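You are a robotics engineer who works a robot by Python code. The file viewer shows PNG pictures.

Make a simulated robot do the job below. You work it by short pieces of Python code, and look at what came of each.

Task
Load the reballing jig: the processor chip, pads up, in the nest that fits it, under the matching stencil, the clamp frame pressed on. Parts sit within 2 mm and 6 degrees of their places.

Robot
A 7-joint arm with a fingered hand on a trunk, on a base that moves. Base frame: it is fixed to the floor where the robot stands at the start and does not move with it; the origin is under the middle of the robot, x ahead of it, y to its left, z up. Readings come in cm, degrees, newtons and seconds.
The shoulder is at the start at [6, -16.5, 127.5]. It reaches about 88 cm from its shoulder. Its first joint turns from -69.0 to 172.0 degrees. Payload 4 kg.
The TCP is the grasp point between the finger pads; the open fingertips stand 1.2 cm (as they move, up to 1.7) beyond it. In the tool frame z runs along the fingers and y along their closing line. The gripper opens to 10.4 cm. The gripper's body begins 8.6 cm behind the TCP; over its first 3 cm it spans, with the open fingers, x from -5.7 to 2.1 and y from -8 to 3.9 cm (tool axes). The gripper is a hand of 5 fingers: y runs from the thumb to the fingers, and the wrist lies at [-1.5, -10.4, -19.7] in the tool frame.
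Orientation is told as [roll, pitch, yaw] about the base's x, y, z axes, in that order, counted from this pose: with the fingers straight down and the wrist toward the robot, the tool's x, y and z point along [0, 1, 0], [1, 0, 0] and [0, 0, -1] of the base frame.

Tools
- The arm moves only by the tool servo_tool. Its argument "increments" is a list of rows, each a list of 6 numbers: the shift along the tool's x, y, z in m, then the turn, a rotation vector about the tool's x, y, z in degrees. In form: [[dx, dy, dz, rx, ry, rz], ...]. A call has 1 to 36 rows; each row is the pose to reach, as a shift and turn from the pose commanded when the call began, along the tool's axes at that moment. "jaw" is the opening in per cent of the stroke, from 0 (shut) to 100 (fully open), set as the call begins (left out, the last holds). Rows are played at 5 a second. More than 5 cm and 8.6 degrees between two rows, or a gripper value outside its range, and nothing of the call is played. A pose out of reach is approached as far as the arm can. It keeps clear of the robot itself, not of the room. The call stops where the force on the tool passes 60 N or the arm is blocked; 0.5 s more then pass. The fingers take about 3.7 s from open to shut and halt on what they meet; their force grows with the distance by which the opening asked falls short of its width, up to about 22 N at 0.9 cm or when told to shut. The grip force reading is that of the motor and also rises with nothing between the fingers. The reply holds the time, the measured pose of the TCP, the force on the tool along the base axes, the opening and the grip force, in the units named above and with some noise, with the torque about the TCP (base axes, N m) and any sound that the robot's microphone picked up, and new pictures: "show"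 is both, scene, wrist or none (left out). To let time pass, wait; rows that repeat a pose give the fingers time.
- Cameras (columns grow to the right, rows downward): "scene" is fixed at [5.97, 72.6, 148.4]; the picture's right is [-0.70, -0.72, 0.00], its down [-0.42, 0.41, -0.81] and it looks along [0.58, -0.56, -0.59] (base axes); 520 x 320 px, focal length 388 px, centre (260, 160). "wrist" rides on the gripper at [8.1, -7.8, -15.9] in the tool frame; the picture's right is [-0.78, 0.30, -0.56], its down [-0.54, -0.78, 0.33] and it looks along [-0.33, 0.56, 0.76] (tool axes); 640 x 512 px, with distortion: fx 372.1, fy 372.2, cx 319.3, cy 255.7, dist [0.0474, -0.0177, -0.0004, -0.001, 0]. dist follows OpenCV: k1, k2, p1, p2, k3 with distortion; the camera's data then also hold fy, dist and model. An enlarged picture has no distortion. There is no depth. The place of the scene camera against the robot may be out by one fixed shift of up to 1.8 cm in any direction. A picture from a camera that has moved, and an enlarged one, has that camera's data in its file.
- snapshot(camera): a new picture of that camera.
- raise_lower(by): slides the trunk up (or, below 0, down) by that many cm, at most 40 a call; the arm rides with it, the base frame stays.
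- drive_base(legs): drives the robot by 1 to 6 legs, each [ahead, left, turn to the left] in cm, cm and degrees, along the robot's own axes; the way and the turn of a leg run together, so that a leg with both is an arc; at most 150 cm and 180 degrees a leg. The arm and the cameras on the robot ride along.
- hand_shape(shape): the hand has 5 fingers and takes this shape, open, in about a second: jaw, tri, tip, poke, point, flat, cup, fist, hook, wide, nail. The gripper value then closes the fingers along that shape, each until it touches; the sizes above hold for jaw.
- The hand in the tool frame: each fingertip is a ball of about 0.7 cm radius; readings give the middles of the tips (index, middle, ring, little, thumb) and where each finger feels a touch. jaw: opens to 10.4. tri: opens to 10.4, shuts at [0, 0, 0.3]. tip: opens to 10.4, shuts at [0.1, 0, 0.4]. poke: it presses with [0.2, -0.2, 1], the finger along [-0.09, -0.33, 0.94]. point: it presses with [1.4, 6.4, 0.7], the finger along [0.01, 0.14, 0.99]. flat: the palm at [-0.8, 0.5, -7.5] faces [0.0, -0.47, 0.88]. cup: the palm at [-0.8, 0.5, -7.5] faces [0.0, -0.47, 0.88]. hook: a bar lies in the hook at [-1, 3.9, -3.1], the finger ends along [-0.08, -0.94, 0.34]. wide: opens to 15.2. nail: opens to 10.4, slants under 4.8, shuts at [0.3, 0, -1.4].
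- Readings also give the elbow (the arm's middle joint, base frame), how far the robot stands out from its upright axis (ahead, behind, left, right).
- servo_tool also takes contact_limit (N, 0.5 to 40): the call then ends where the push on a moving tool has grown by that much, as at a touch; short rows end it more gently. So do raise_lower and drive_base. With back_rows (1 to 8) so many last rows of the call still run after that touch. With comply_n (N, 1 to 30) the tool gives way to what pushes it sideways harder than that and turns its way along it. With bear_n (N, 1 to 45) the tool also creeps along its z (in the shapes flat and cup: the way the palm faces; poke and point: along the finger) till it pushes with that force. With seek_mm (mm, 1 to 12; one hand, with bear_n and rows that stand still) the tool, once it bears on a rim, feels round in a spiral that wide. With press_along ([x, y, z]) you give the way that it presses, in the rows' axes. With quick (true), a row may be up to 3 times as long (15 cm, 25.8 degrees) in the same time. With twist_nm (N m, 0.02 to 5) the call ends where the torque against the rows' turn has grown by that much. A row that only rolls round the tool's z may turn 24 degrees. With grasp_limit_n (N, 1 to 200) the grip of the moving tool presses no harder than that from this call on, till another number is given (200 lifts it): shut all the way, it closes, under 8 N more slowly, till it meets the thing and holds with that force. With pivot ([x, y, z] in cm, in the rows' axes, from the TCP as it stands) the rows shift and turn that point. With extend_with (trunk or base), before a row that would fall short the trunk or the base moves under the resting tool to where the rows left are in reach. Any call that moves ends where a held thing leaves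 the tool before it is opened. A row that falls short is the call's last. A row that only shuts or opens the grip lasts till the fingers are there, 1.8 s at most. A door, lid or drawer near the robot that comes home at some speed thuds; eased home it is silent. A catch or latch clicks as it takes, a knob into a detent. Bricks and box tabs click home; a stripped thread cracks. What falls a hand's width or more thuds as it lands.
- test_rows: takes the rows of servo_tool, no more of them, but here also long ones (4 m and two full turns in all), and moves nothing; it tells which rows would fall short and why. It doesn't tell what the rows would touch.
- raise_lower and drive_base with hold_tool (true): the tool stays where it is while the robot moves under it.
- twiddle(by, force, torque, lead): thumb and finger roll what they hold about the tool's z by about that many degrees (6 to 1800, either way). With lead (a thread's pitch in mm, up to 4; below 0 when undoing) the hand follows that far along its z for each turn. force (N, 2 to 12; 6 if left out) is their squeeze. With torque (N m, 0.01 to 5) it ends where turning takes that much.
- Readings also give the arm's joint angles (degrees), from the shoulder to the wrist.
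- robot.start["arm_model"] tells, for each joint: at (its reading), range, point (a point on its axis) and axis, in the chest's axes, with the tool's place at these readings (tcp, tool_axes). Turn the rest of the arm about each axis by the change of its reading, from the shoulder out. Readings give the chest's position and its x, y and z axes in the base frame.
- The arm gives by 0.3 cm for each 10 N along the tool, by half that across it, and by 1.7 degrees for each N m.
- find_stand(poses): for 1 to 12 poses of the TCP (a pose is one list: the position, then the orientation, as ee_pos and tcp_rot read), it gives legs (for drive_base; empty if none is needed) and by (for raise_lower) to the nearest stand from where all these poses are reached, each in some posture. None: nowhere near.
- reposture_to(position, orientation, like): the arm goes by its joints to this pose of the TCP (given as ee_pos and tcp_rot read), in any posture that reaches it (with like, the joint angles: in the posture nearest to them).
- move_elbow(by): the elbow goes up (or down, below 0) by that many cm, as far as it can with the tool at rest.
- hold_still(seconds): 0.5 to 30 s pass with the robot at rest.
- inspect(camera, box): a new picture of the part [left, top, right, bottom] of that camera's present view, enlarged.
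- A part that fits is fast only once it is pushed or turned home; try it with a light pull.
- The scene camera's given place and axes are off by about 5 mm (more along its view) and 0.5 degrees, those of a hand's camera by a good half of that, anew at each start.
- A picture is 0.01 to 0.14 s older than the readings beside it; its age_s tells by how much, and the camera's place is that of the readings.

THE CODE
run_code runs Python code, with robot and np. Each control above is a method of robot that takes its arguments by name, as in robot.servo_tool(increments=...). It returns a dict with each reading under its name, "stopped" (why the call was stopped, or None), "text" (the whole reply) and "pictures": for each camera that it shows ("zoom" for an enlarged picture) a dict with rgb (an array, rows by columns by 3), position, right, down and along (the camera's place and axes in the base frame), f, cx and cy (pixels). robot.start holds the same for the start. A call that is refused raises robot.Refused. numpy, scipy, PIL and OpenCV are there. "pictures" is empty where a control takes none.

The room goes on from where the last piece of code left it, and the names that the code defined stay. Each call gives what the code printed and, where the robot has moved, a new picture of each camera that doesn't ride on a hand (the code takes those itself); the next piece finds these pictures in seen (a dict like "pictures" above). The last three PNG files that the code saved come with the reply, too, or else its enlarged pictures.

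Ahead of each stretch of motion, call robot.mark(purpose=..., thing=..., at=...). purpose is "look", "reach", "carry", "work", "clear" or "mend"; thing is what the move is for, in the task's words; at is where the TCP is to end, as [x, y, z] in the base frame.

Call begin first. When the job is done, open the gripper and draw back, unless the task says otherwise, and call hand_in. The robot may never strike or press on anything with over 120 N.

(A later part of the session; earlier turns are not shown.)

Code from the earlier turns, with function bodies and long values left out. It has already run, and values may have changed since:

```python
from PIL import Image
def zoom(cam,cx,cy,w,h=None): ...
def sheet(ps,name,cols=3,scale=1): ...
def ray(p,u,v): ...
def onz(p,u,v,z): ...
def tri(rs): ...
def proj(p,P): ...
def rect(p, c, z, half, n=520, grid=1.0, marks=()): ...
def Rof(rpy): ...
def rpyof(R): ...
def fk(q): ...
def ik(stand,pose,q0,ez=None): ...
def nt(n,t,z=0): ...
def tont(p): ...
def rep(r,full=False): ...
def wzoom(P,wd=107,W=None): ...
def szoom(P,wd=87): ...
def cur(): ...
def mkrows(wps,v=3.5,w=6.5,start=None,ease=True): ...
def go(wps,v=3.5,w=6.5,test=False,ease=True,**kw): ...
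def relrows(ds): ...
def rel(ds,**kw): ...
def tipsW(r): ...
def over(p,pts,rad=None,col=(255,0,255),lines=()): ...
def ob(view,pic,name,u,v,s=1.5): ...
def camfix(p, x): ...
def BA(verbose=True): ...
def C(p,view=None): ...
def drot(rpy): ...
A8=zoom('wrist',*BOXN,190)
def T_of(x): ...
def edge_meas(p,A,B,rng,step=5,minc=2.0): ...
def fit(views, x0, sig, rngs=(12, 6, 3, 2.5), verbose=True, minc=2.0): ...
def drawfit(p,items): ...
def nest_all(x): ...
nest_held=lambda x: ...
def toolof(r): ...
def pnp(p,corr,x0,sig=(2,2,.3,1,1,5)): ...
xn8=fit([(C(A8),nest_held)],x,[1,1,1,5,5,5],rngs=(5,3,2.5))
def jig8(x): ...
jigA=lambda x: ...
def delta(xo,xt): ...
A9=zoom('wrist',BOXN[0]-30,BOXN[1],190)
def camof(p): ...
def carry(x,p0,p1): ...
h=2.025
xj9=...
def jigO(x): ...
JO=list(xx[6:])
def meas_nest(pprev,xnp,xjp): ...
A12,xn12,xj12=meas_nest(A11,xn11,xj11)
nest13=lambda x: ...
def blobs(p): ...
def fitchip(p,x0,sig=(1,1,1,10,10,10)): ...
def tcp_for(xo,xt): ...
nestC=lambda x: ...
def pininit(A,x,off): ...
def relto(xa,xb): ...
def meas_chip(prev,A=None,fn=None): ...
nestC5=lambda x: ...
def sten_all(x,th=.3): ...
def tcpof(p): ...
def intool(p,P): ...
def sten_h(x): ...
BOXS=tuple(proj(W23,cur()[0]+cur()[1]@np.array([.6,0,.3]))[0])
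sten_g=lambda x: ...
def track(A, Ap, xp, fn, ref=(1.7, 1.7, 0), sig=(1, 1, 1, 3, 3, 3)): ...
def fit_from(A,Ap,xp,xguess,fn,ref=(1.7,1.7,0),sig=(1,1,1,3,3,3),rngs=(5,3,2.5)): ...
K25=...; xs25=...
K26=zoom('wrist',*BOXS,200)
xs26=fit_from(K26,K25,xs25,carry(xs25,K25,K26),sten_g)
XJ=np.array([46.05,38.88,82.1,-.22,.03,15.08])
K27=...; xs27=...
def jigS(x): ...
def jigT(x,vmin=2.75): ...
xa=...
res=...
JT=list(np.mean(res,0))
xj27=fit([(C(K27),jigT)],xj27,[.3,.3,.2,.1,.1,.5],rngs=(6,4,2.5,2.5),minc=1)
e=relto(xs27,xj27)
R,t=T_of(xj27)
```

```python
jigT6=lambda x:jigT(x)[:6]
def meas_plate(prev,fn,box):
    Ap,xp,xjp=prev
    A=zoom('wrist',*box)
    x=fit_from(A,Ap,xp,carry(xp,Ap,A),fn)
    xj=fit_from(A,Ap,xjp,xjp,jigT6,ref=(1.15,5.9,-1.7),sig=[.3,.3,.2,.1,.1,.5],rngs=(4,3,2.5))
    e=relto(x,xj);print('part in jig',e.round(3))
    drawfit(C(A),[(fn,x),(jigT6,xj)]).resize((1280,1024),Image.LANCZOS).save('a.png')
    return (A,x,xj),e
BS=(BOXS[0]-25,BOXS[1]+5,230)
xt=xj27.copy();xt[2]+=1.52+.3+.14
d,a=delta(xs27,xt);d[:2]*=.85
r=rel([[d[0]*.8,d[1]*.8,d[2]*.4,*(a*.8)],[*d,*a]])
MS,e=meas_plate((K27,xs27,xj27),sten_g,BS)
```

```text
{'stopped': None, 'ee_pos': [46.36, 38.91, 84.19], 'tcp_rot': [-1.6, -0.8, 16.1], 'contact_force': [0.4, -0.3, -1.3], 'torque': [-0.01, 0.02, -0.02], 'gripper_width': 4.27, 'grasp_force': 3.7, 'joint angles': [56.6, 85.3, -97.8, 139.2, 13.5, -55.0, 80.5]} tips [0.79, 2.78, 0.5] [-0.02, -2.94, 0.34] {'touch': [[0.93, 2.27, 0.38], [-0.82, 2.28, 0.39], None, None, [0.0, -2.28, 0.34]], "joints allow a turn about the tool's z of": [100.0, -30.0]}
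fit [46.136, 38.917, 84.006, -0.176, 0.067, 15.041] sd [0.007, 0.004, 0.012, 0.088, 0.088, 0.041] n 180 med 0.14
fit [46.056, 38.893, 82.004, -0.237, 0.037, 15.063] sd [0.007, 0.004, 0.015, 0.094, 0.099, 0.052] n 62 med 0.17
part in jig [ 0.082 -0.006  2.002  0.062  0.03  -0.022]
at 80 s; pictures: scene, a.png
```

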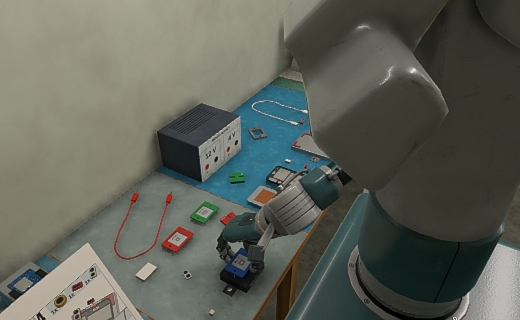

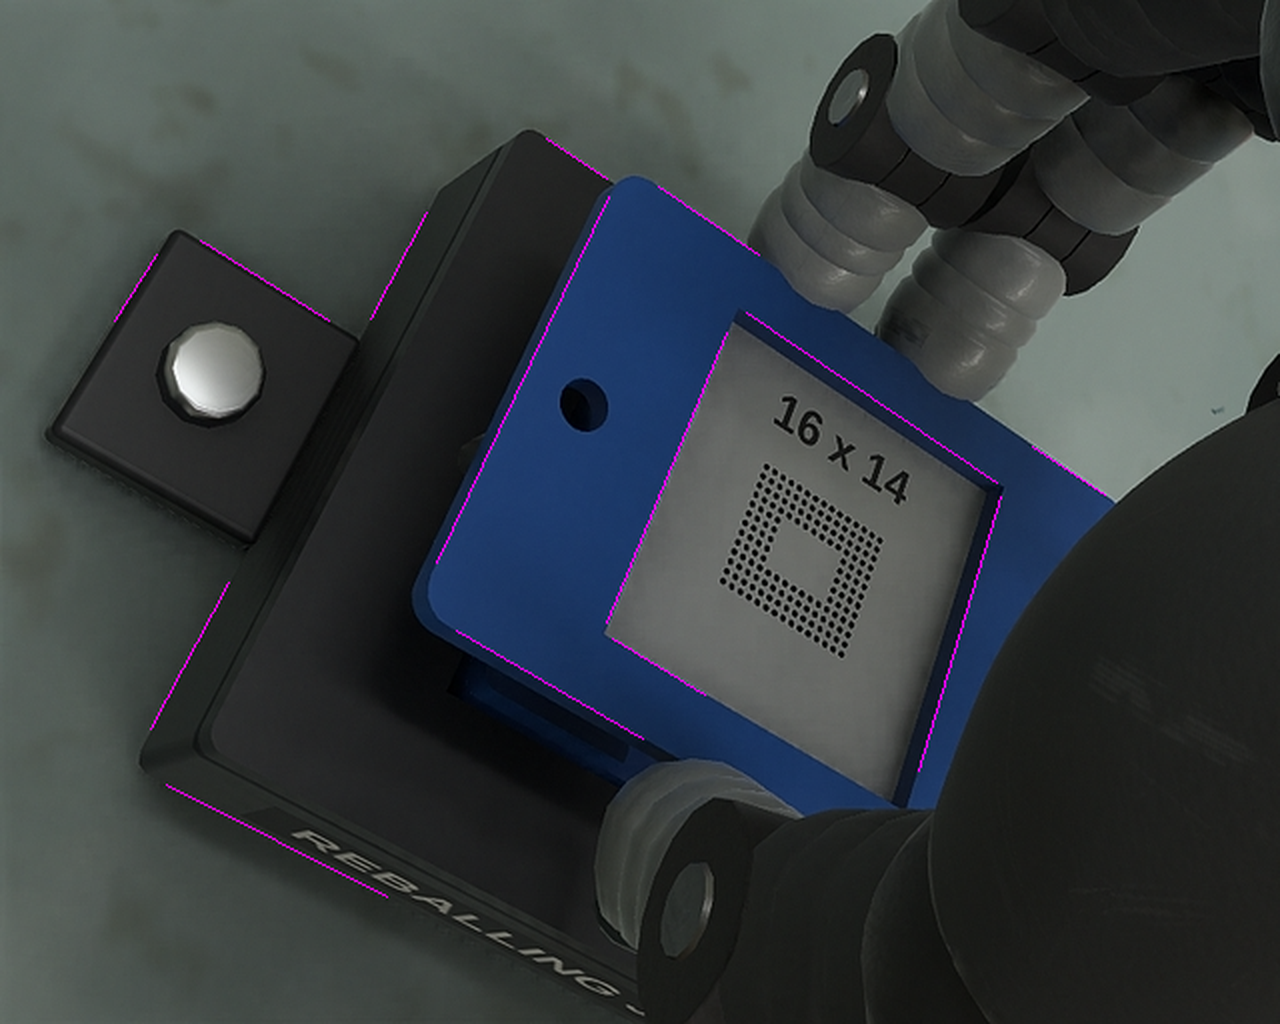

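```python
r=rel([nt(-.07,0,-.2),nt(-.07,0,-.4),nt(-.07,0,-.58)],contact_limit=2)
MS,e=meas_plate(MS,sten_g,BS)
```

```text
{'stopped': None, 'ee_pos': [46.31, 38.82, 83.62], 'tcp_rot': [-1.6, -0.8, 16.1], 'contact_force': [0.7, 0.3, -0.1], 'torque': [-0.01, -0.03, 0.03], 'gripper_width': 4.27, 'grasp_force': 4.0, 'joint angles': [55.9, 85.0, -98.3, 138.6, 12.1, -54.6, 81.3]} tips [0.79, 2.78, 0.5] [-0.02, -2.94, 0.34] {'touch': [[0.93, 2.32, 0.42], [-0.78, 2.25, 0.37], None, None, [0.0, -2.33, 0.32]], "joints allow a turn about the tool's z of": [100.0, -30.0]}
fit [46.176, 38.71, 83.654, -0.17, 0.141, 14.9] sd [0.007, 0.004, 0.012, 0.089, 0.088, 0.041] n 180 med 0.18
fit [46.194, 38.755, 82.207, -0.275, 0.04, 14.994] sd [0.007, 0.004, 0.015, 0.093, 0.099, 0.05] n 62 med 0.14
part in jig [-0.031 -0.045  1.447  0.105  0.101 -0.094]
at 81 s; pictures: scene, a.png
```

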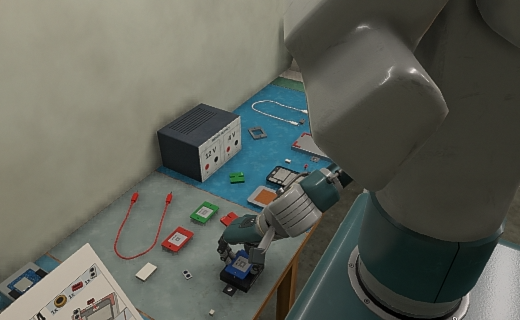

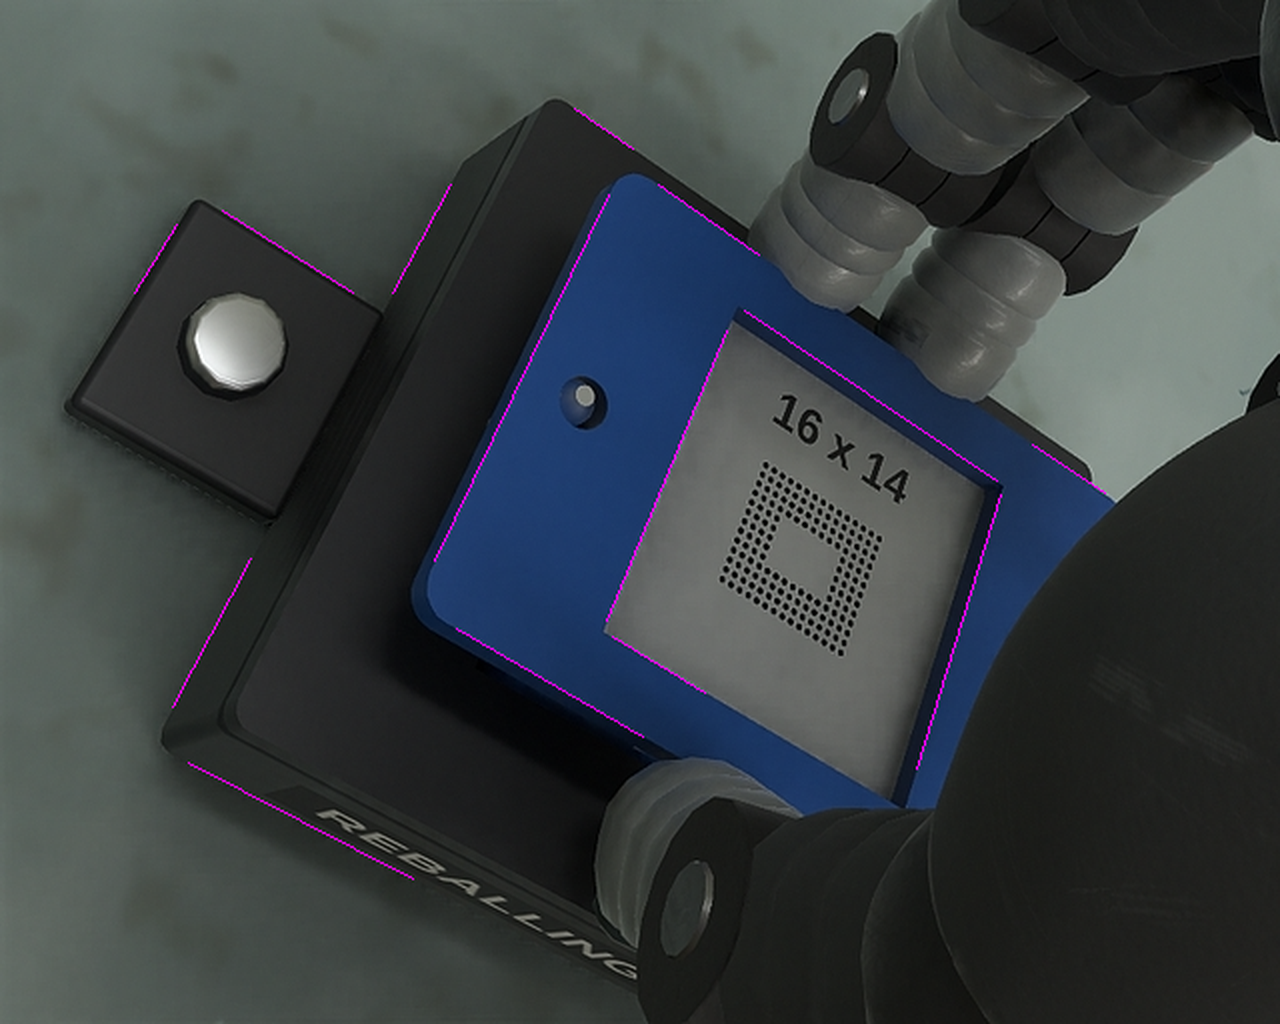

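```python
r=rel([nt(.04,.04,-.2),nt(.04,.04,-.38),nt(.04,.04,-.5),nt(.04,.04,-.6)],contact_limit=2.5)
MS,e=meas_plate(MS,sten_g,BS)
```

```text
{'stopped': "stopped in row 4: the force on the tool changed by as much as was asked; the commanded pose now lies on the row's line, as far along as the tool got", 'ee_pos': [46.39, 38.88, 83.37], 'tcp_rot': [-1.6, -0.8, 16.1], 'contact_force': [-0.2, 0.2, 0.8], 'torque': [-0.01, 0.0, 0.03], 'gripper_width': 4.28, 'grasp_force': 4.1, 'joint angles': [55.5, 84.4, -98.3, 138.1, 11.5, -54.6, 81.7]} tips [0.79, 2.78, 0.5] [-0.02, -2.94, 0.34] {'touch': [[0.85, 2.4, 0.39], [-0.75, 2.28, 0.39], None, None, [-0.07, -2.31, 0.34]], "joints allow a turn about the tool's z of": [100.0, -30.0], 'stopped in row 4': "the force on the tool changed by as much as was asked; the commanded pose now lies on the row's line, as far along as the tool got"}
fit [46.247, 38.77, 83.111, -0.062, 0.182, 15.095] sd [0.008, 0.004, 0.012, 0.089, 0.089, 0.041] n 180 med 0.19
fit [46.199, 38.745, 82.026, -0.292, 0.051, 15.091] sd [0.01, 0.004, 0.017, 0.094, 0.099, 0.05] n 61 med 0.08
part in jig [0.052 0.006 1.085 0.23  0.131 0.004]
at 82 s; pictures: scene, a.png
```

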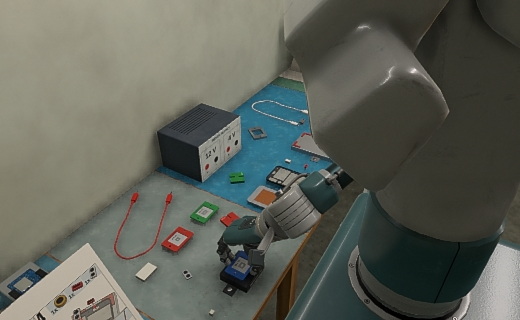

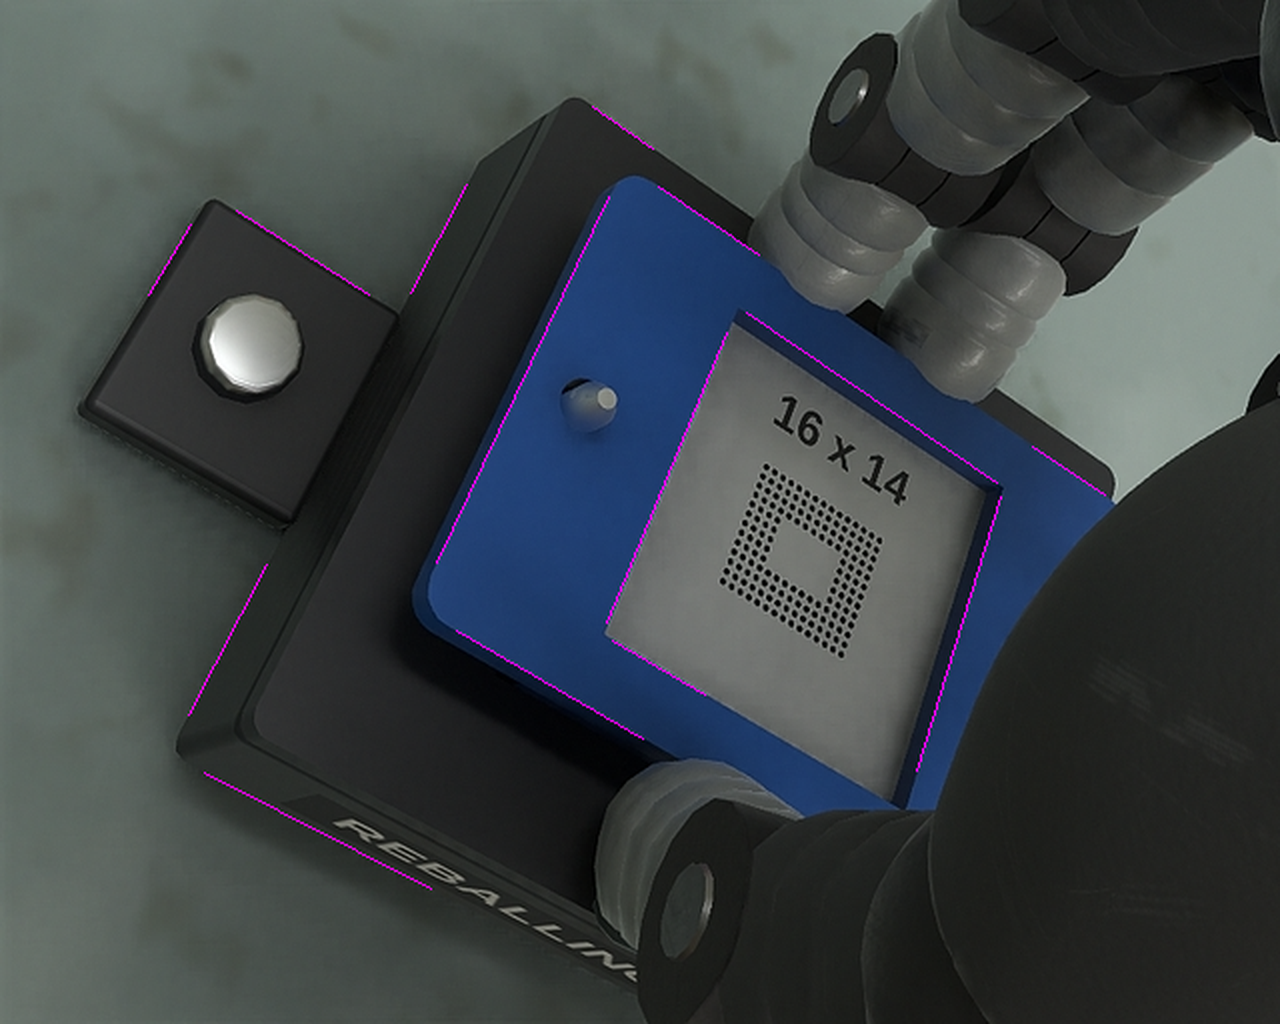

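```python
robot.mark(purpose='clear',thing='stencil',at=[47.2,38.0,86.5])
r=rel([[0,0,0],[0,0,.08],[0,0,.5],[0,0,1.5],[.4,-.4,2.6],[.8,-.9,3.1]],jaw=56)
W30=robot.snapshot(camera='wrist')['pictures']['wrist']
K30=wzoom([45.8,39.8,82.4],250,W30)
xt=MS[2].copy();xt[2]+=.85
drawfit(C(K30),[(sten_g,xt),(jigT6,MS[2])]).resize((1280,1024),Image.LANCZOS).save('a.png')
SJ=szoom([46.1,38.8,83],80);Image.fromarray(SJ['rgb']).resize((1040,640),Image.LANCZOS).save('c.png')
```

```text
{'stopped': None, 'ee_pos': [46.97, 37.82, 86.31], 'tcp_rot': [-1.6, -0.8, 16.2], 'contact_force': [-0.4, 0.1, -0.3], 'torque': [0.0, 0.04, -0.01], 'gripper_width': 5.75, 'grasp_force': 0.0, 'joint angles': [58.5, 88.9, -94.9, 140.3, 19.8, -53.5, 75.6]} tips [0.91, 3.63, 0.41] [0.0, -3.78, 0.31] {"joints allow a turn about the tool's z of": [100.0, -30.0]}
at 85 s; pictures: scene, a.png, c.png
```

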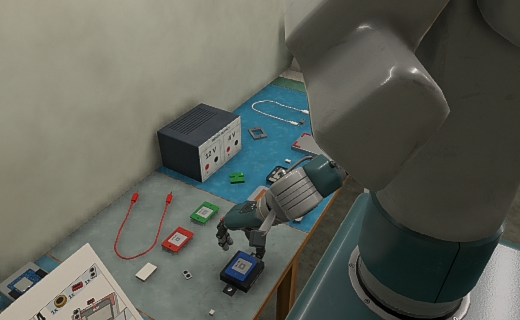

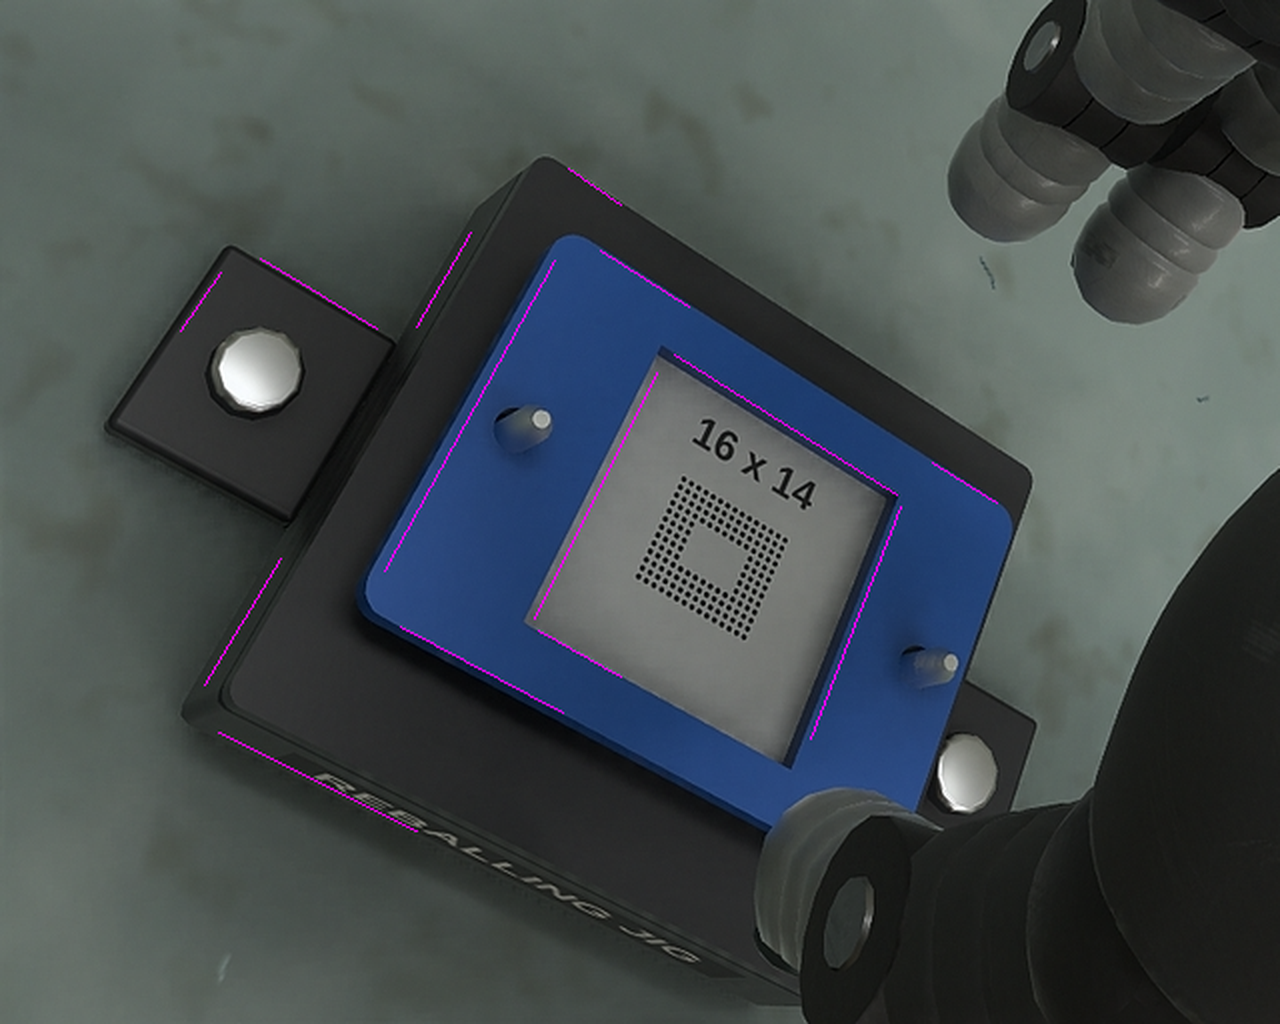

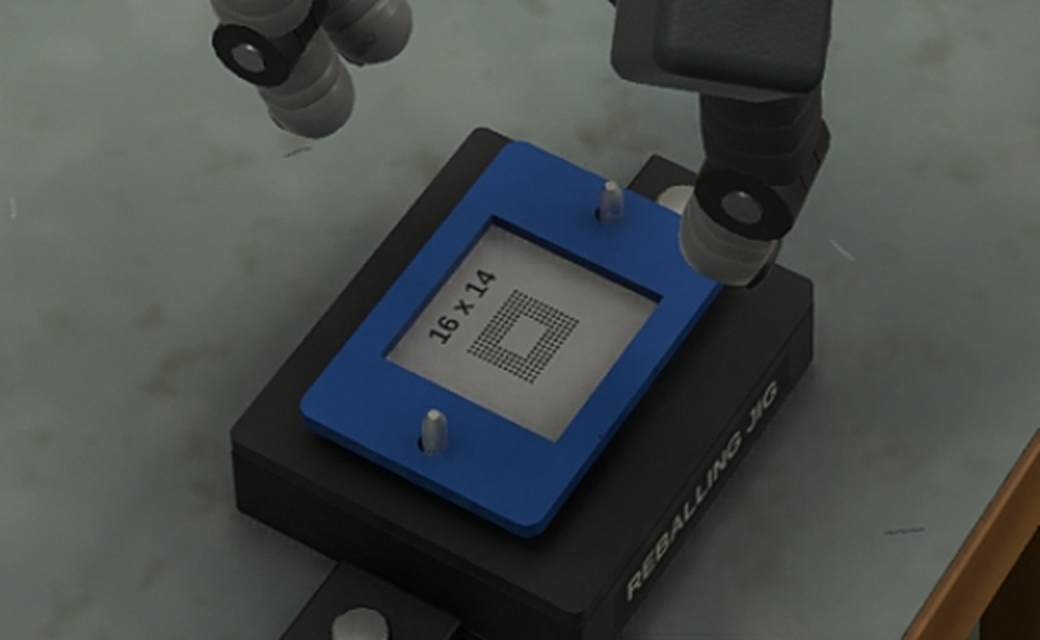

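```python
x=pnp(C(K30),[([1.7,1.7,0],(662/2,345/2)),([1.7,-1.7,0],(900/2,497/2)),([-1.7,-1.7,0],(792/2,770/2)),([-1.7,1.7,0],(524/2,621/2))],xt,sig=(2,2,1,.3,.3,5))
xs30=fit([(C(K30),sten_g)],x,[1,1,1,3,3,3],rngs=(3,2.5))
x=pnp(C(K30),[([0,2.7,1.52],(541/2,418/2)),([0,-2.7,1.52],(949/2,662/2))],MS[2],sig=(2,2,1,.05,.05,2))
xj30=fit([(C(K30),jigT6)],x,[.3,.3,.2,.1,.1,.5],rngs=(3,2.5),minc=1)
e=relto(xs30,xj30);print(e.round(3),relto(xs30,x).round(3))
if e[2]<.97 and np.abs(e[3:5]).max()<2:
    robot.mark(purpose='reach',thing='clamp frame',at=[84.5,-3.05,79.4])
    rep(robot.hand_shape(shape='nail'))
    r=rep(robot.drive_base(legs=[[0,-46,0]]),True)
    W31=robot.snapshot(camera='wrist')['pictures']['wrist']
    F31=wzoom([84.5,-3.05,80.8],110,W31)
    Image.fromarray(W31['rgb']).save('b.png')
    xf=np.array([84.48,-3.05,80.85,0,0,66.65])
    drawfit(C(F31),[(sten_all,xf)]).save('a.png')
    wp=[[72,-5.5,85.8,0,0,42],[84.5,-3.05,81.8,0,0,66.65]]
    t=go(wp,test=True)
```

```text
pnp [46.16 38.84 82.93 -0.32  0.12 14.74] 0.7
fit [46.124, 38.867, 82.998, -0.126, -0.01, 15.023] sd [0.008, 0.004, 0.017, 0.145, 0.141, 0.052] n 157 med 0.21
pnp [ 4.613e+01  3.884e+01  8.211e+01 -2.900e-01  5.000e-02  1.495e+01] 0.0
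fit [46.127, 38.859, 82.129, -0.364, 0.058, 15.181] sd [0.007, 0.004, 0.019, 0.097, 0.1, 0.057] n 65 med 0.42
[-0.001  0.003  0.869  0.238 -0.066 -0.159] [ 0.003  0.027  0.884  0.166 -0.061  0.068]
{'stopped': None, 'ee_pos': [46.97, 37.82, 86.3], 'tcp_rot': [-1.6, -0.8, 16.1], 'contact_force': [-0.3, -0.4, -0.4], 'torque': [0.0, 0.0, -0.04], 'gripper_width': 10.38, 'grasp_force': 0.0, 'joint angles': [58.4, 88.9, -94.9, 140.3, 19.7, -53.6, 75.7]} tips [0.05, 5.78, 0.25] [0.1, -5.99, 0.2] {}
time_s: 89.4
ee_pos: [58.43, -6.21, 86.44]
tcp_rot: [-1.6, -0.9, 15.9]
contact_force: [-0.6, 0.1, -0.2]
torque: [-0.01, 0.01, -0.01]
gripper_width: 10.28
grasp_force: 0.1
shape: nail
fingertips: [[0.05, 5.82, 0.2], [-0.9, -0.27, -4.69], [-2.5, -0.75, -5.59], [-3.58, -0.8, -6.15], [0.03, -5.87, 0.17]]
joint angles: [58.5, 88.8, -94.9, 140.3, 19.7, -53.7, 75.7]
elbow: [37.42, -37.13, 119.14]
trunk travel left (down, up): [-70.0, 21.0]
robot x, y, heading: [16.74, 9.9, 14.5]
stands out: [43.0, 24.0, 24.0, 57.6]
chest position: [17.05, 9.47, 120.45]
chest axes: [[0.9685, 0.2488, -0.001], [-0.2488, 0.9685, 0.0032], [0.0017, -0.0028, 1.0]]
10 0.03373392038666273 6.14904743412623
every row is in reach
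fingertips at the last pose, as now bent (base frame): [[86.7, 2.3, 81.5], [85.1, -3.7, 86.4], [86.5, -4.7, 87.3], [87.4, -5.2, 87.9], [82.1, -8.5, 81.6]]
at 89 s; pictures: scene, b.png, a.png
```

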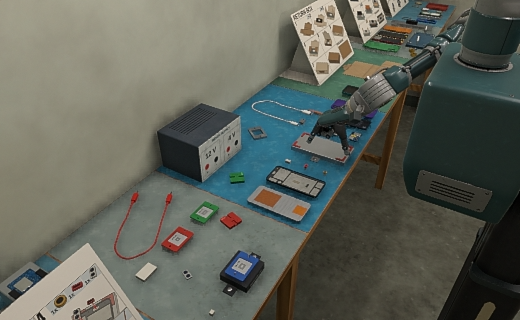

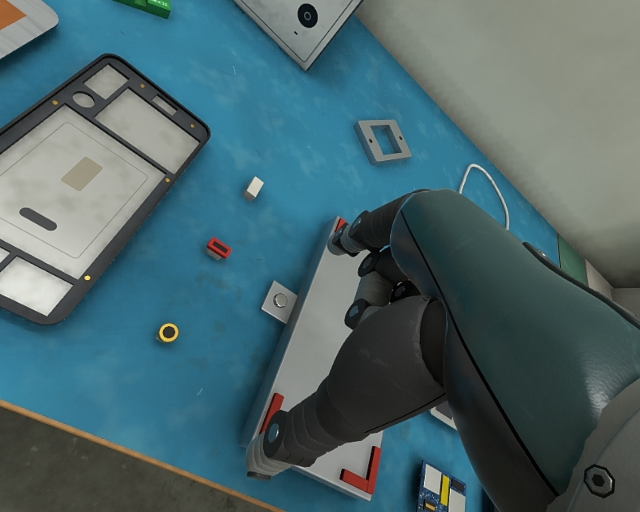

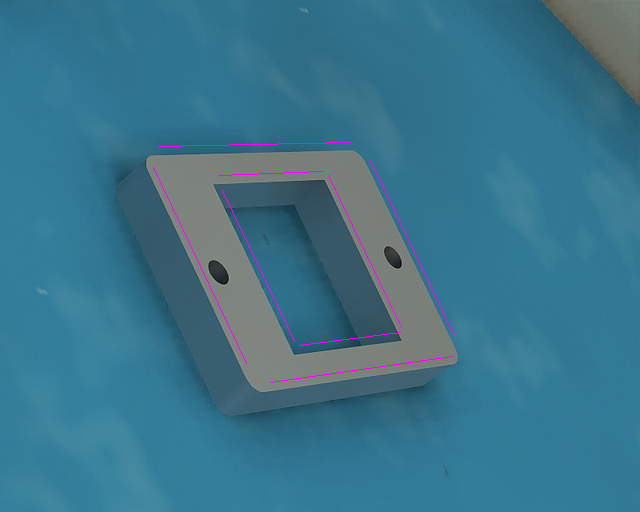

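```python
wp[-1][:3]=[84.45,-3.15,81.7]
r=go(wp,jaw=49,v=3.2,w=6);print(r['fingertips'])
W32=robot.snapshot(camera='wrist')['pictures']['wrist']
F32=wzoom([84.5,-3.1,81.4],240,W32)
drawfit(C(F32),[(sten_g,xf)]).resize((1280,1024),Image.LANCZOS).save('a.png')
Image.fromarray(szoom([84.5,-3,83],80)['rgb']).resize((1040,640),Image.LANCZOS).save('b.png')
```

```text
{'stopped': None, 'ee_pos': [84.25, -3.3, 81.78], 'tcp_rot': [-0.1, 0.3, 66.6], 'contact_force': [0.1, -0.3, 1.1], 'torque': [0.0, -0.02, -0.01], 'gripper_width': 5.07, 'grasp_force': 0.1, 'joint angles': [66.2, 52.5, -83.3, 63.8, 114.0, -47.7, -57.3]} tips [0.01, 3.15, -1.19] [-0.03, -3.24, -1.21] {"joints allow a turn about the tool's z of": [20.0, -40.0]}
[[0.01, 3.15, -1.19], [-0.9, -0.37, -4.73], [-2.5, -0.75, -5.59], [-3.76, -0.77, -6.19], [-0.03, -3.24, -1.21]]
at 92 s; pictures: scene, a.png, b.png
```

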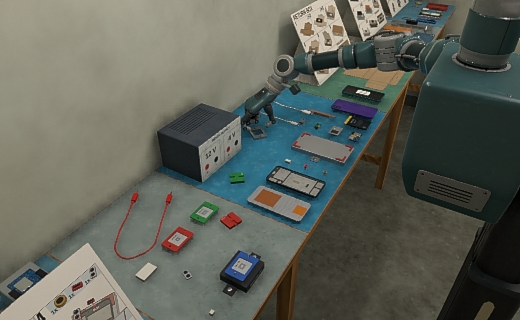

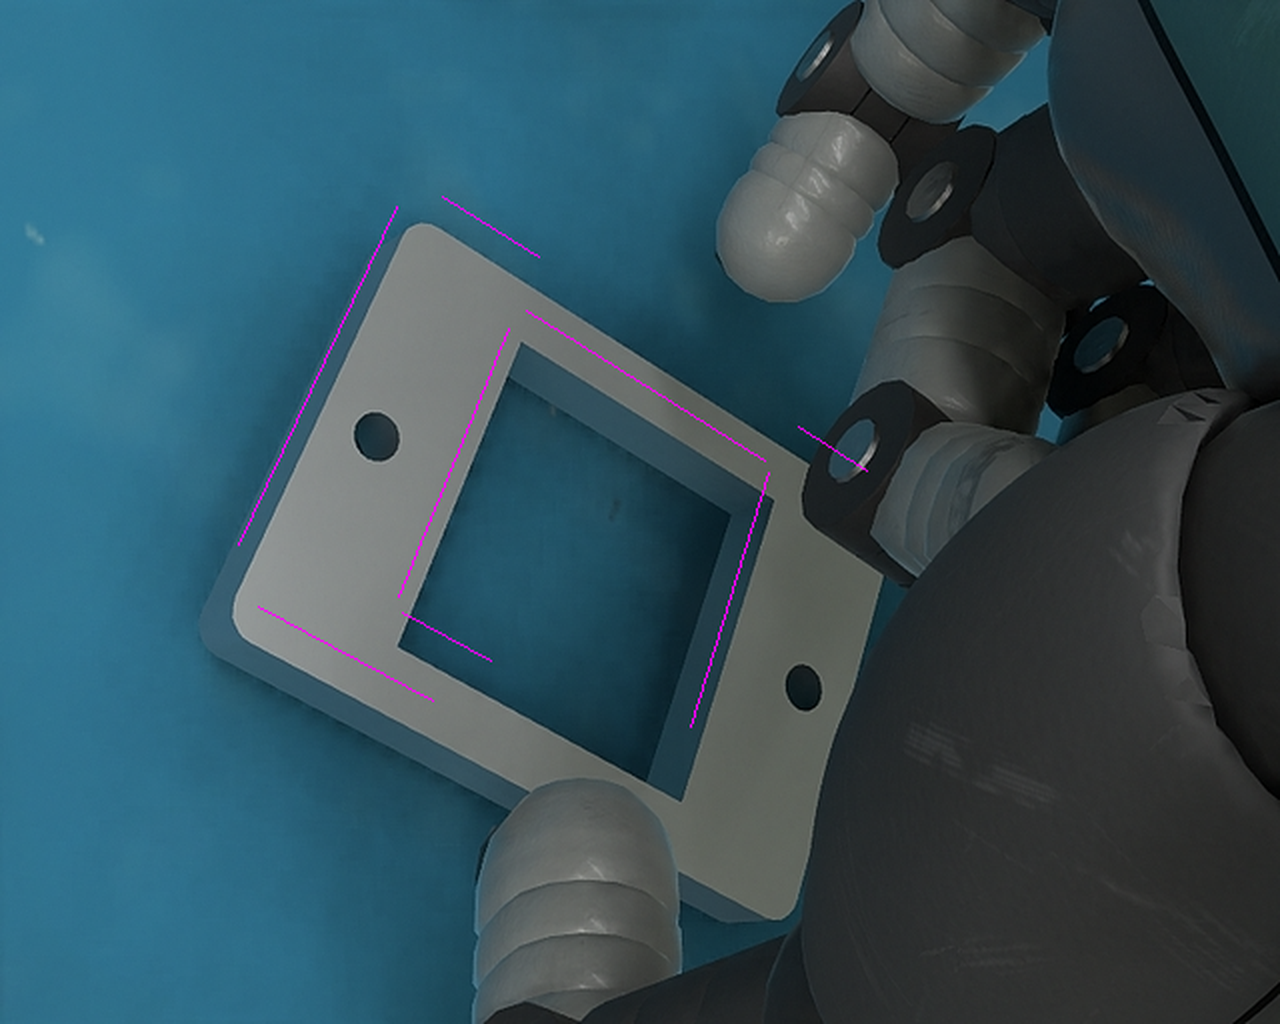

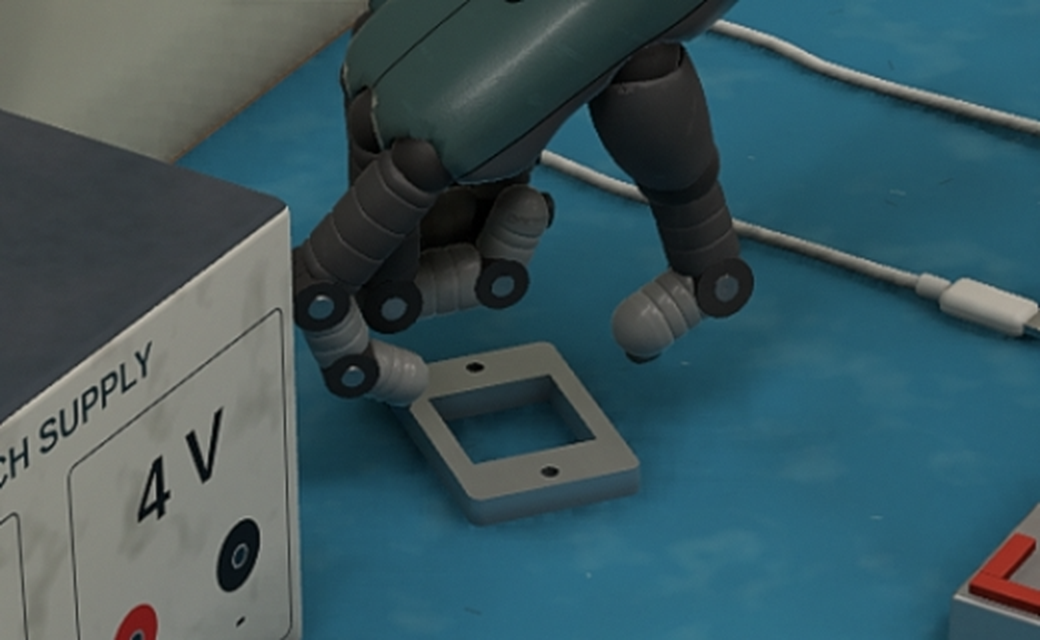

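```python
frame_g=lambda x:[[[2.3,2.9,0],[2.3,1.2,0]],[[-2.3,2.9,0],[-2.3,1.1,0]],[[1.9,3.3,0],[-1.9,3.3,0]],[[1.7,1.6,0],[1.7,-.5,0]],[[-1.7,1.6,0],[-1.7,.7,0]],[[1.0,1.7,0],[-1.6,1.7,0]],[[-.3,-1.7,0],[-1.5,-1.7,0]]]
x=pnp(C(F32),[([1.7,1.7,0],(521/2,342/2)),([1.7,-1.7,0],(775/2,500/2)),([-1.7,-1.7,0],(683/2,802/2)),([-1.7,1.7,0],(397/2,646/2))],xf,sig=(2,2,1,.3,.3,5))
xf32=fit([(C(F32),frame_g)],x,[1,1,1,3,3,3],rngs=(3,2.5))
e=intool(F32,xf32);print(e,'nest held',intool(A8,xn8))
want=np.array([intool(A8,xn8)[0]-.02,-.24,-.52-.8-.08+.9])
d=cur()[1]@(e-want);a=drot([0,-.3,xf32[5]]);print(d,a)
r=rel([[d[0]*.7,d[1]*.7,d[2]*.35,*a],[d[0],d[1],d[2]*.8,*a],[*d,*a]],contact_limit=2.5)
W33=robot.snapshot(camera='wrist')['pictures']['wrist']
BOXF=tuple(proj(W33,cur()[0]+cur()[1]@np.array([.8,0,-1.2]))[0])
F33=zoom('wrist',*BOXF,220);xf33=fit_from(F33,F32,xf32,xf32,frame_g);e=intool(F33,xf33);print(e)
drawfit(C(F33),[(frame_g,xf33)]).resize((1280,1024),Image.LANCZOS).save('a.png')
```

```text
pnp [ 8.457e+01 -3.390e+00  8.075e+01 -9.000e-02  4.000e-02  6.660e+01] 0.4
fit [84.534, -3.408, 80.799, -0.023, 0.19, 66.498] sd [0.012, 0.006, 0.019, 0.177, 0.158, 0.069] n 132 med 0.2
[-0.13659342 -0.08895567  0.92876054] nest held [ 0.38553697 -0.25475081 -1.23787647]
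[ 0.52013726 -0.06865178 -1.42865327] [ 0.59023713 -0.14703789 -0.10192829]
{'stopped': None, 'ee_pos': [84.75, -3.43, 80.37], 'tcp_rot': [0.2, -0.7, 66.8], 'contact_force': [-0.1, 0.2, 0.7], 'torque': [-0.01, 0.0, 0.01], 'gripper_width': 5.07, 'grasp_force': 0.1, 'joint angles': [64.1, 50.7, -81.5, 59.7, 116.0, -47.9, -61.2]} tips [0.01, 3.15, -1.19] [-0.03, -3.24, -1.21] {"joints allow a turn about the tool's z of": [20.0, -40.0]}
fit [84.495, -3.22, 80.845, 0.018, 0.162, 66.645] sd [0.009, 0.005, 0.013, 0.137, 0.114, 0.055] n 156 med 0.22
[ 0.45770406 -0.15473918 -0.44677871]
at 94 s; pictures: scene, a.png
```

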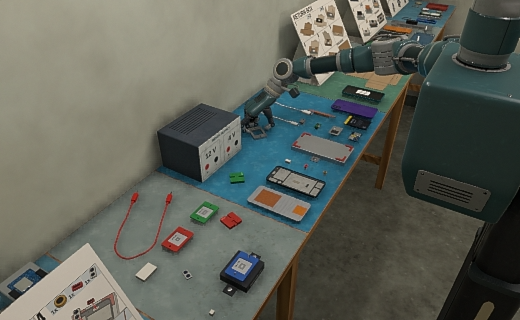

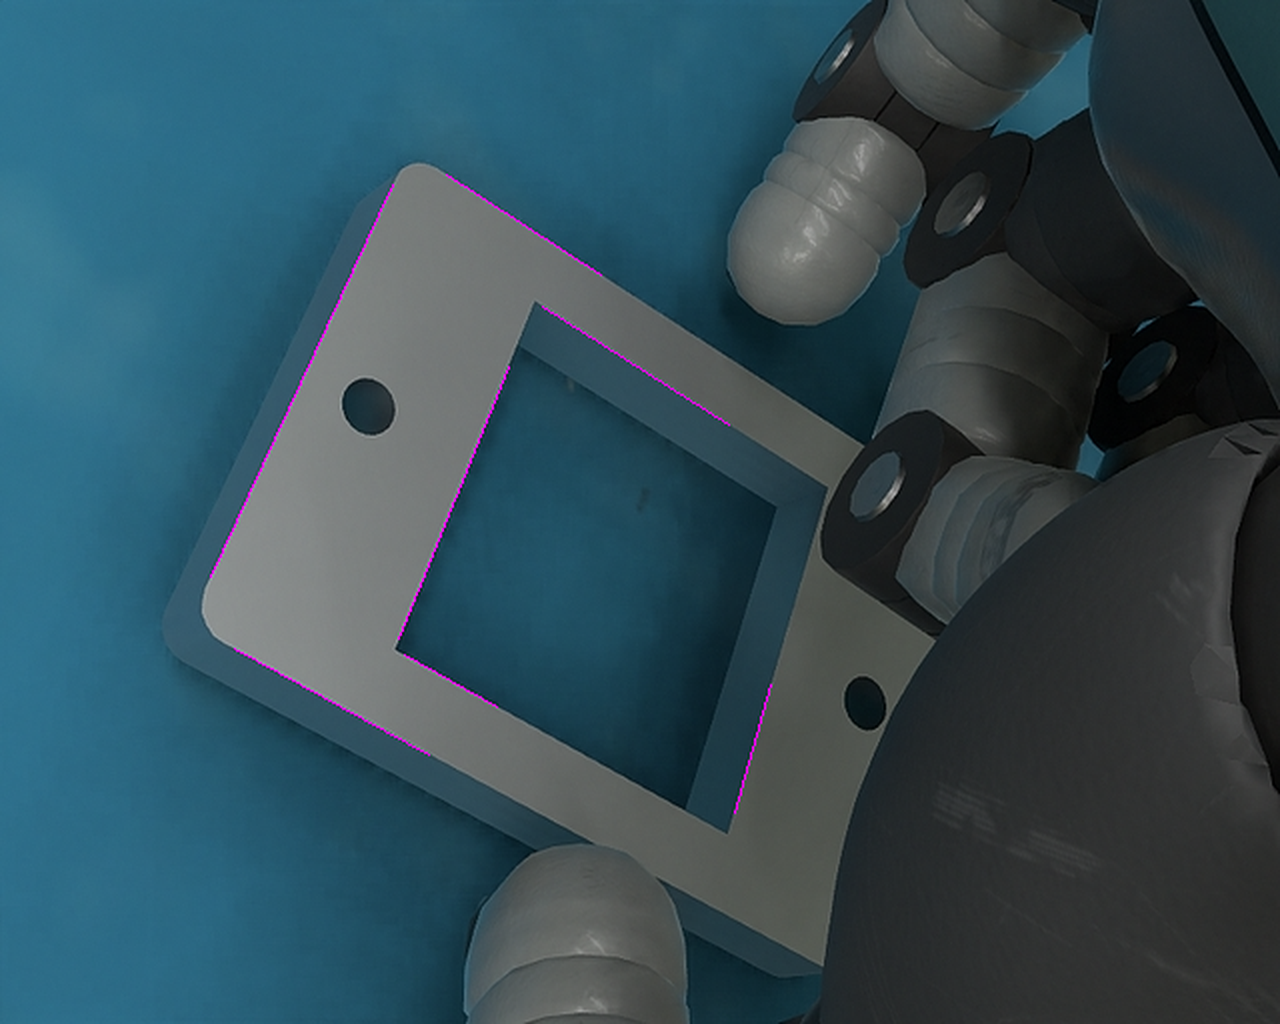

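```python
rows=[[.0012,.0007,z/100,0,0,0] for z in [.3,.6,.85,1.0,1.1,1.2,1.28]]
r=rep(robot.servo_tool(increments=rows,jaw=45.5,contact_limit=3));print(r['fingertips'])
F34=zoom('wrist',*BOXF,220);xf34=fit_from(F34,F33,xf33,xf33,frame_g);e=intool(F34,xf34);print(e)
drawfit(C(F34),[(frame_g,xf34)]).resize((1280,1024),Image.LANCZOS).save('a.png')
```

```text
{'stopped': "stopped in row 7: the force on the tool changed by as much as was asked; the commanded pose now lies on the row's line, as far along as the tool got", 'ee_pos': [84.85, -3.11, 79.32], 'tcp_rot': [0.2, -0.7, 66.8], 'contact_force': [-0.7, -0.8, 1.8], 'torque': [-0.01, -0.02, 0.0], 'gripper_width': 4.3, 'grasp_force': 1.3, 'joint angles': [62.9, 49.8, -81.0, 58.5, 116.1, -47.3, -62.1]} tips [0.11, 2.95, -1.44] [0.16, -2.89, -1.48] {'touch': [[0.08, 2.32, -1.43], None, None, None, [0.09, -2.26, -1.49]], "joints allow a turn about the tool's z of": [20.0, -30.0], 'stopped in row 7': "the force on the tool changed by as much as was asked; the commanded pose now lies on the row's line, as far along as the tool got"}
[[0.11, 2.95, -1.44], [-0.89, -0.31, -5.0], [-2.47, -0.66, -5.83], [-3.57, -0.73, -6.3], [0.16, -2.89, -1.48]]
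fit [84.529, -3.066, 80.802, 0.04, 0.167, 66.191] sd [0.008, 0.005, 0.012, 0.122, 0.102, 0.052] n 161 med 0.21
[ 0.36611746 -0.16544073 -1.51092431]
at 96 s; pictures: scene, a.png
```

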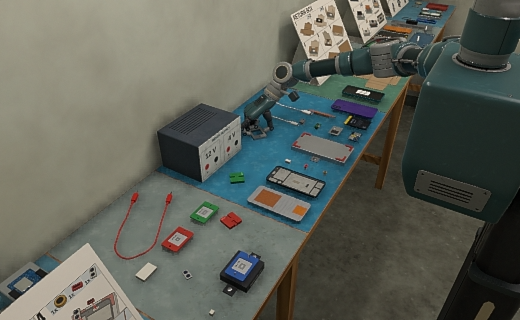

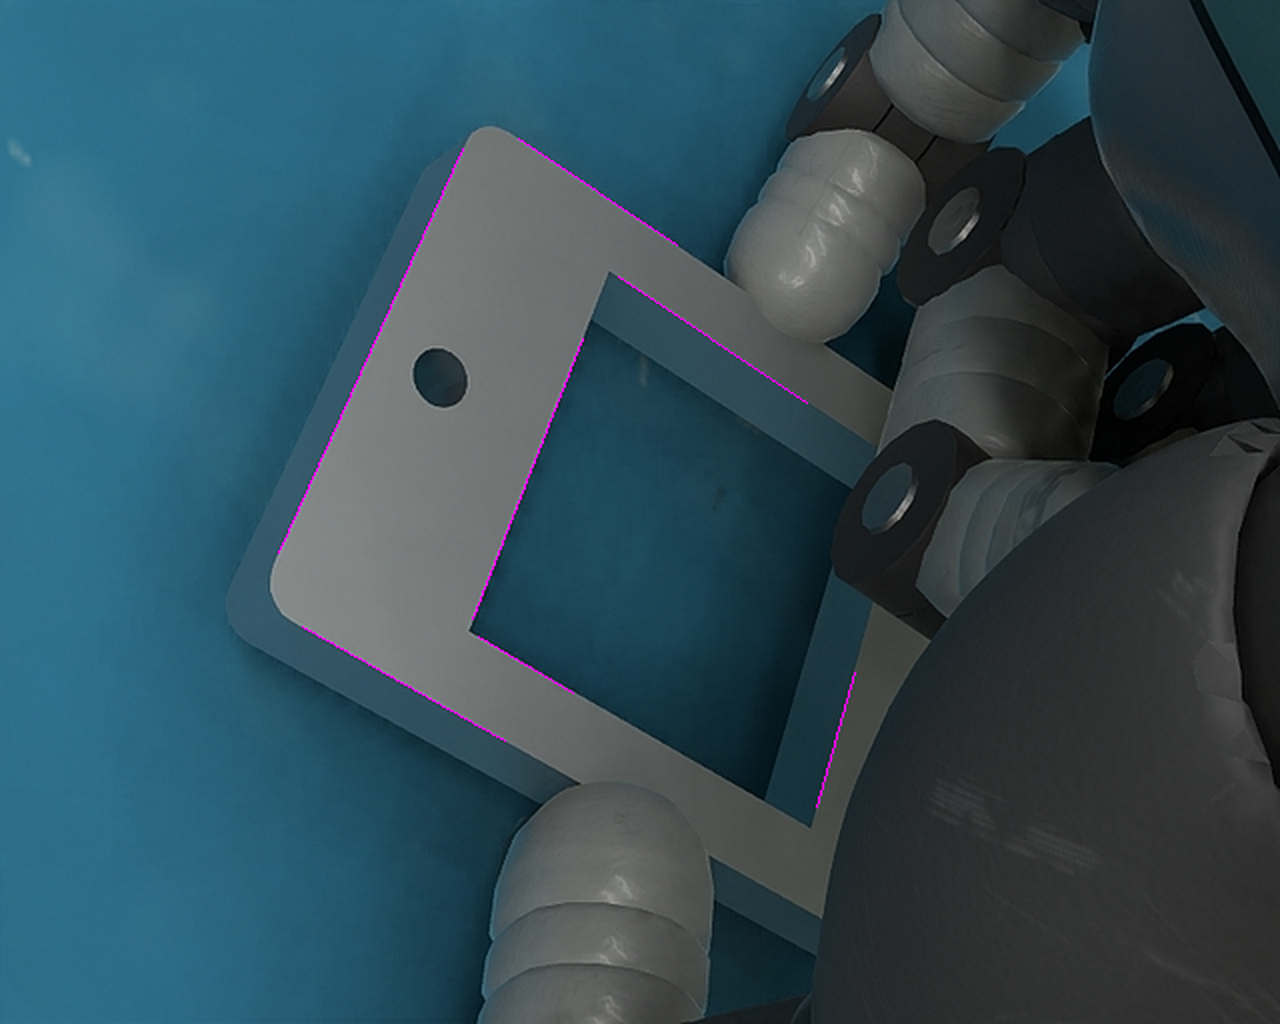

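```python
r=rep(robot.servo_tool(increments=[[0,0,.0004,0,0,0]]*3,jaw=28,grasp_limit_n=8,bear_n=3));print(r['fingertips'])
F35=zoom('wrist',*BOXF,220);xf35=fit_from(F35,F34,xf34,xf34,frame_g);print(intool(F35,xf35))
if r['grasp_force']>5:
    robot.mark(purpose='carry',thing='clamp frame onto the jig pins',at=[46.4,38.5,82.3])
    r=rel([[0,0,.3],[0,0,1.0],[0,0,1.6]]);print(r['fingertips'])
    F36=zoom('wrist',*BOXF,220);xf36=fit_from(F36,F35,xf35,carry(xf35,F35,F36),frame_g);print(intool(F36,xf36))
    sheet([F35,drawfit(C(F36),[(frame_g,xf36)])],'a.png',cols=2)
Image.fromarray(szoom([84.5,-3,83],80)['rgb']).resize((1040,640),Image.LANCZOS).save('b.png')
```

```text
{'stopped': None, 'ee_pos': [84.77, -2.97, 79.4], 'tcp_rot': [0.2, -0.6, 66.8], 'contact_force': [-1.2, -0.2, 3.8], 'torque': [-0.05, 0.01, -0.02], 'gripper_width': 4.18, 'grasp_force': 8.0, 'joint angles': [62.8, 49.6, -81.0, 58.4, 116.0, -47.3, -62.1]} tips [0.11, 2.8, -1.38] [0.03, -2.8, -1.53] {'mean force': [-0.09, 0.1, 3.46], 'touch': [[0.09, 2.26, -1.39], None, None, None, [0.04, -2.37, -1.35]], "joints allow a turn about the tool's z of": [20.0, -30.0]}
[[0.11, 2.8, -1.38], [-0.95, -0.3, -5.79], [-2.45, -0.57, -6.52], [-3.61, -0.59, -6.89], [0.03, -2.8, -1.53]]
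fit [84.451, -2.877, 80.887, 0.067, 0.146, 66.807] sd [0.008, 0.005, 0.012, 0.121, 0.103, 0.052] n 161 med 0.23
[ 0.37134324 -0.16339394 -1.56164819]
{'stopped': None, 'ee_pos': [84.73, -3.1, 80.79], 'tcp_rot': [0.2, -0.7, 66.8], 'contact_force': [0.2, -0.1, -0.9], 'torque': [0.03, 0.02, 0.0], 'gripper_width': 4.12, 'grasp_force': 8.1, 'joint angles': [64.0, 51.1, -81.0, 60.9, 114.9, -47.9, -59.9]} tips [0.11, 2.8, -1.38] [0.03, -2.8, -1.53] {'touch': [[0.13, 2.3, -1.39], None, None, None, [0.03, -2.3, -1.27]], "joints allow a turn about the tool's z of": [20.0, -40.0]}
[[0.11, 2.8, -1.38], [-0.87, -0.19, -5.77], [-2.48, -0.51, -6.52], [-3.72, -0.55, -6.97], [0.03, -2.8, -1.53]]
fit [84.402, -2.886, 82.263, -1.003, -0.545, 66.796] sd [0.008, 0.005, 0.012, 0.127, 0.107, 0.053] n 161 med 0.21
[ 0.36582877 -0.19077113 -1.45163926]
at 98 s; pictures: scene, a.png, b.png
```

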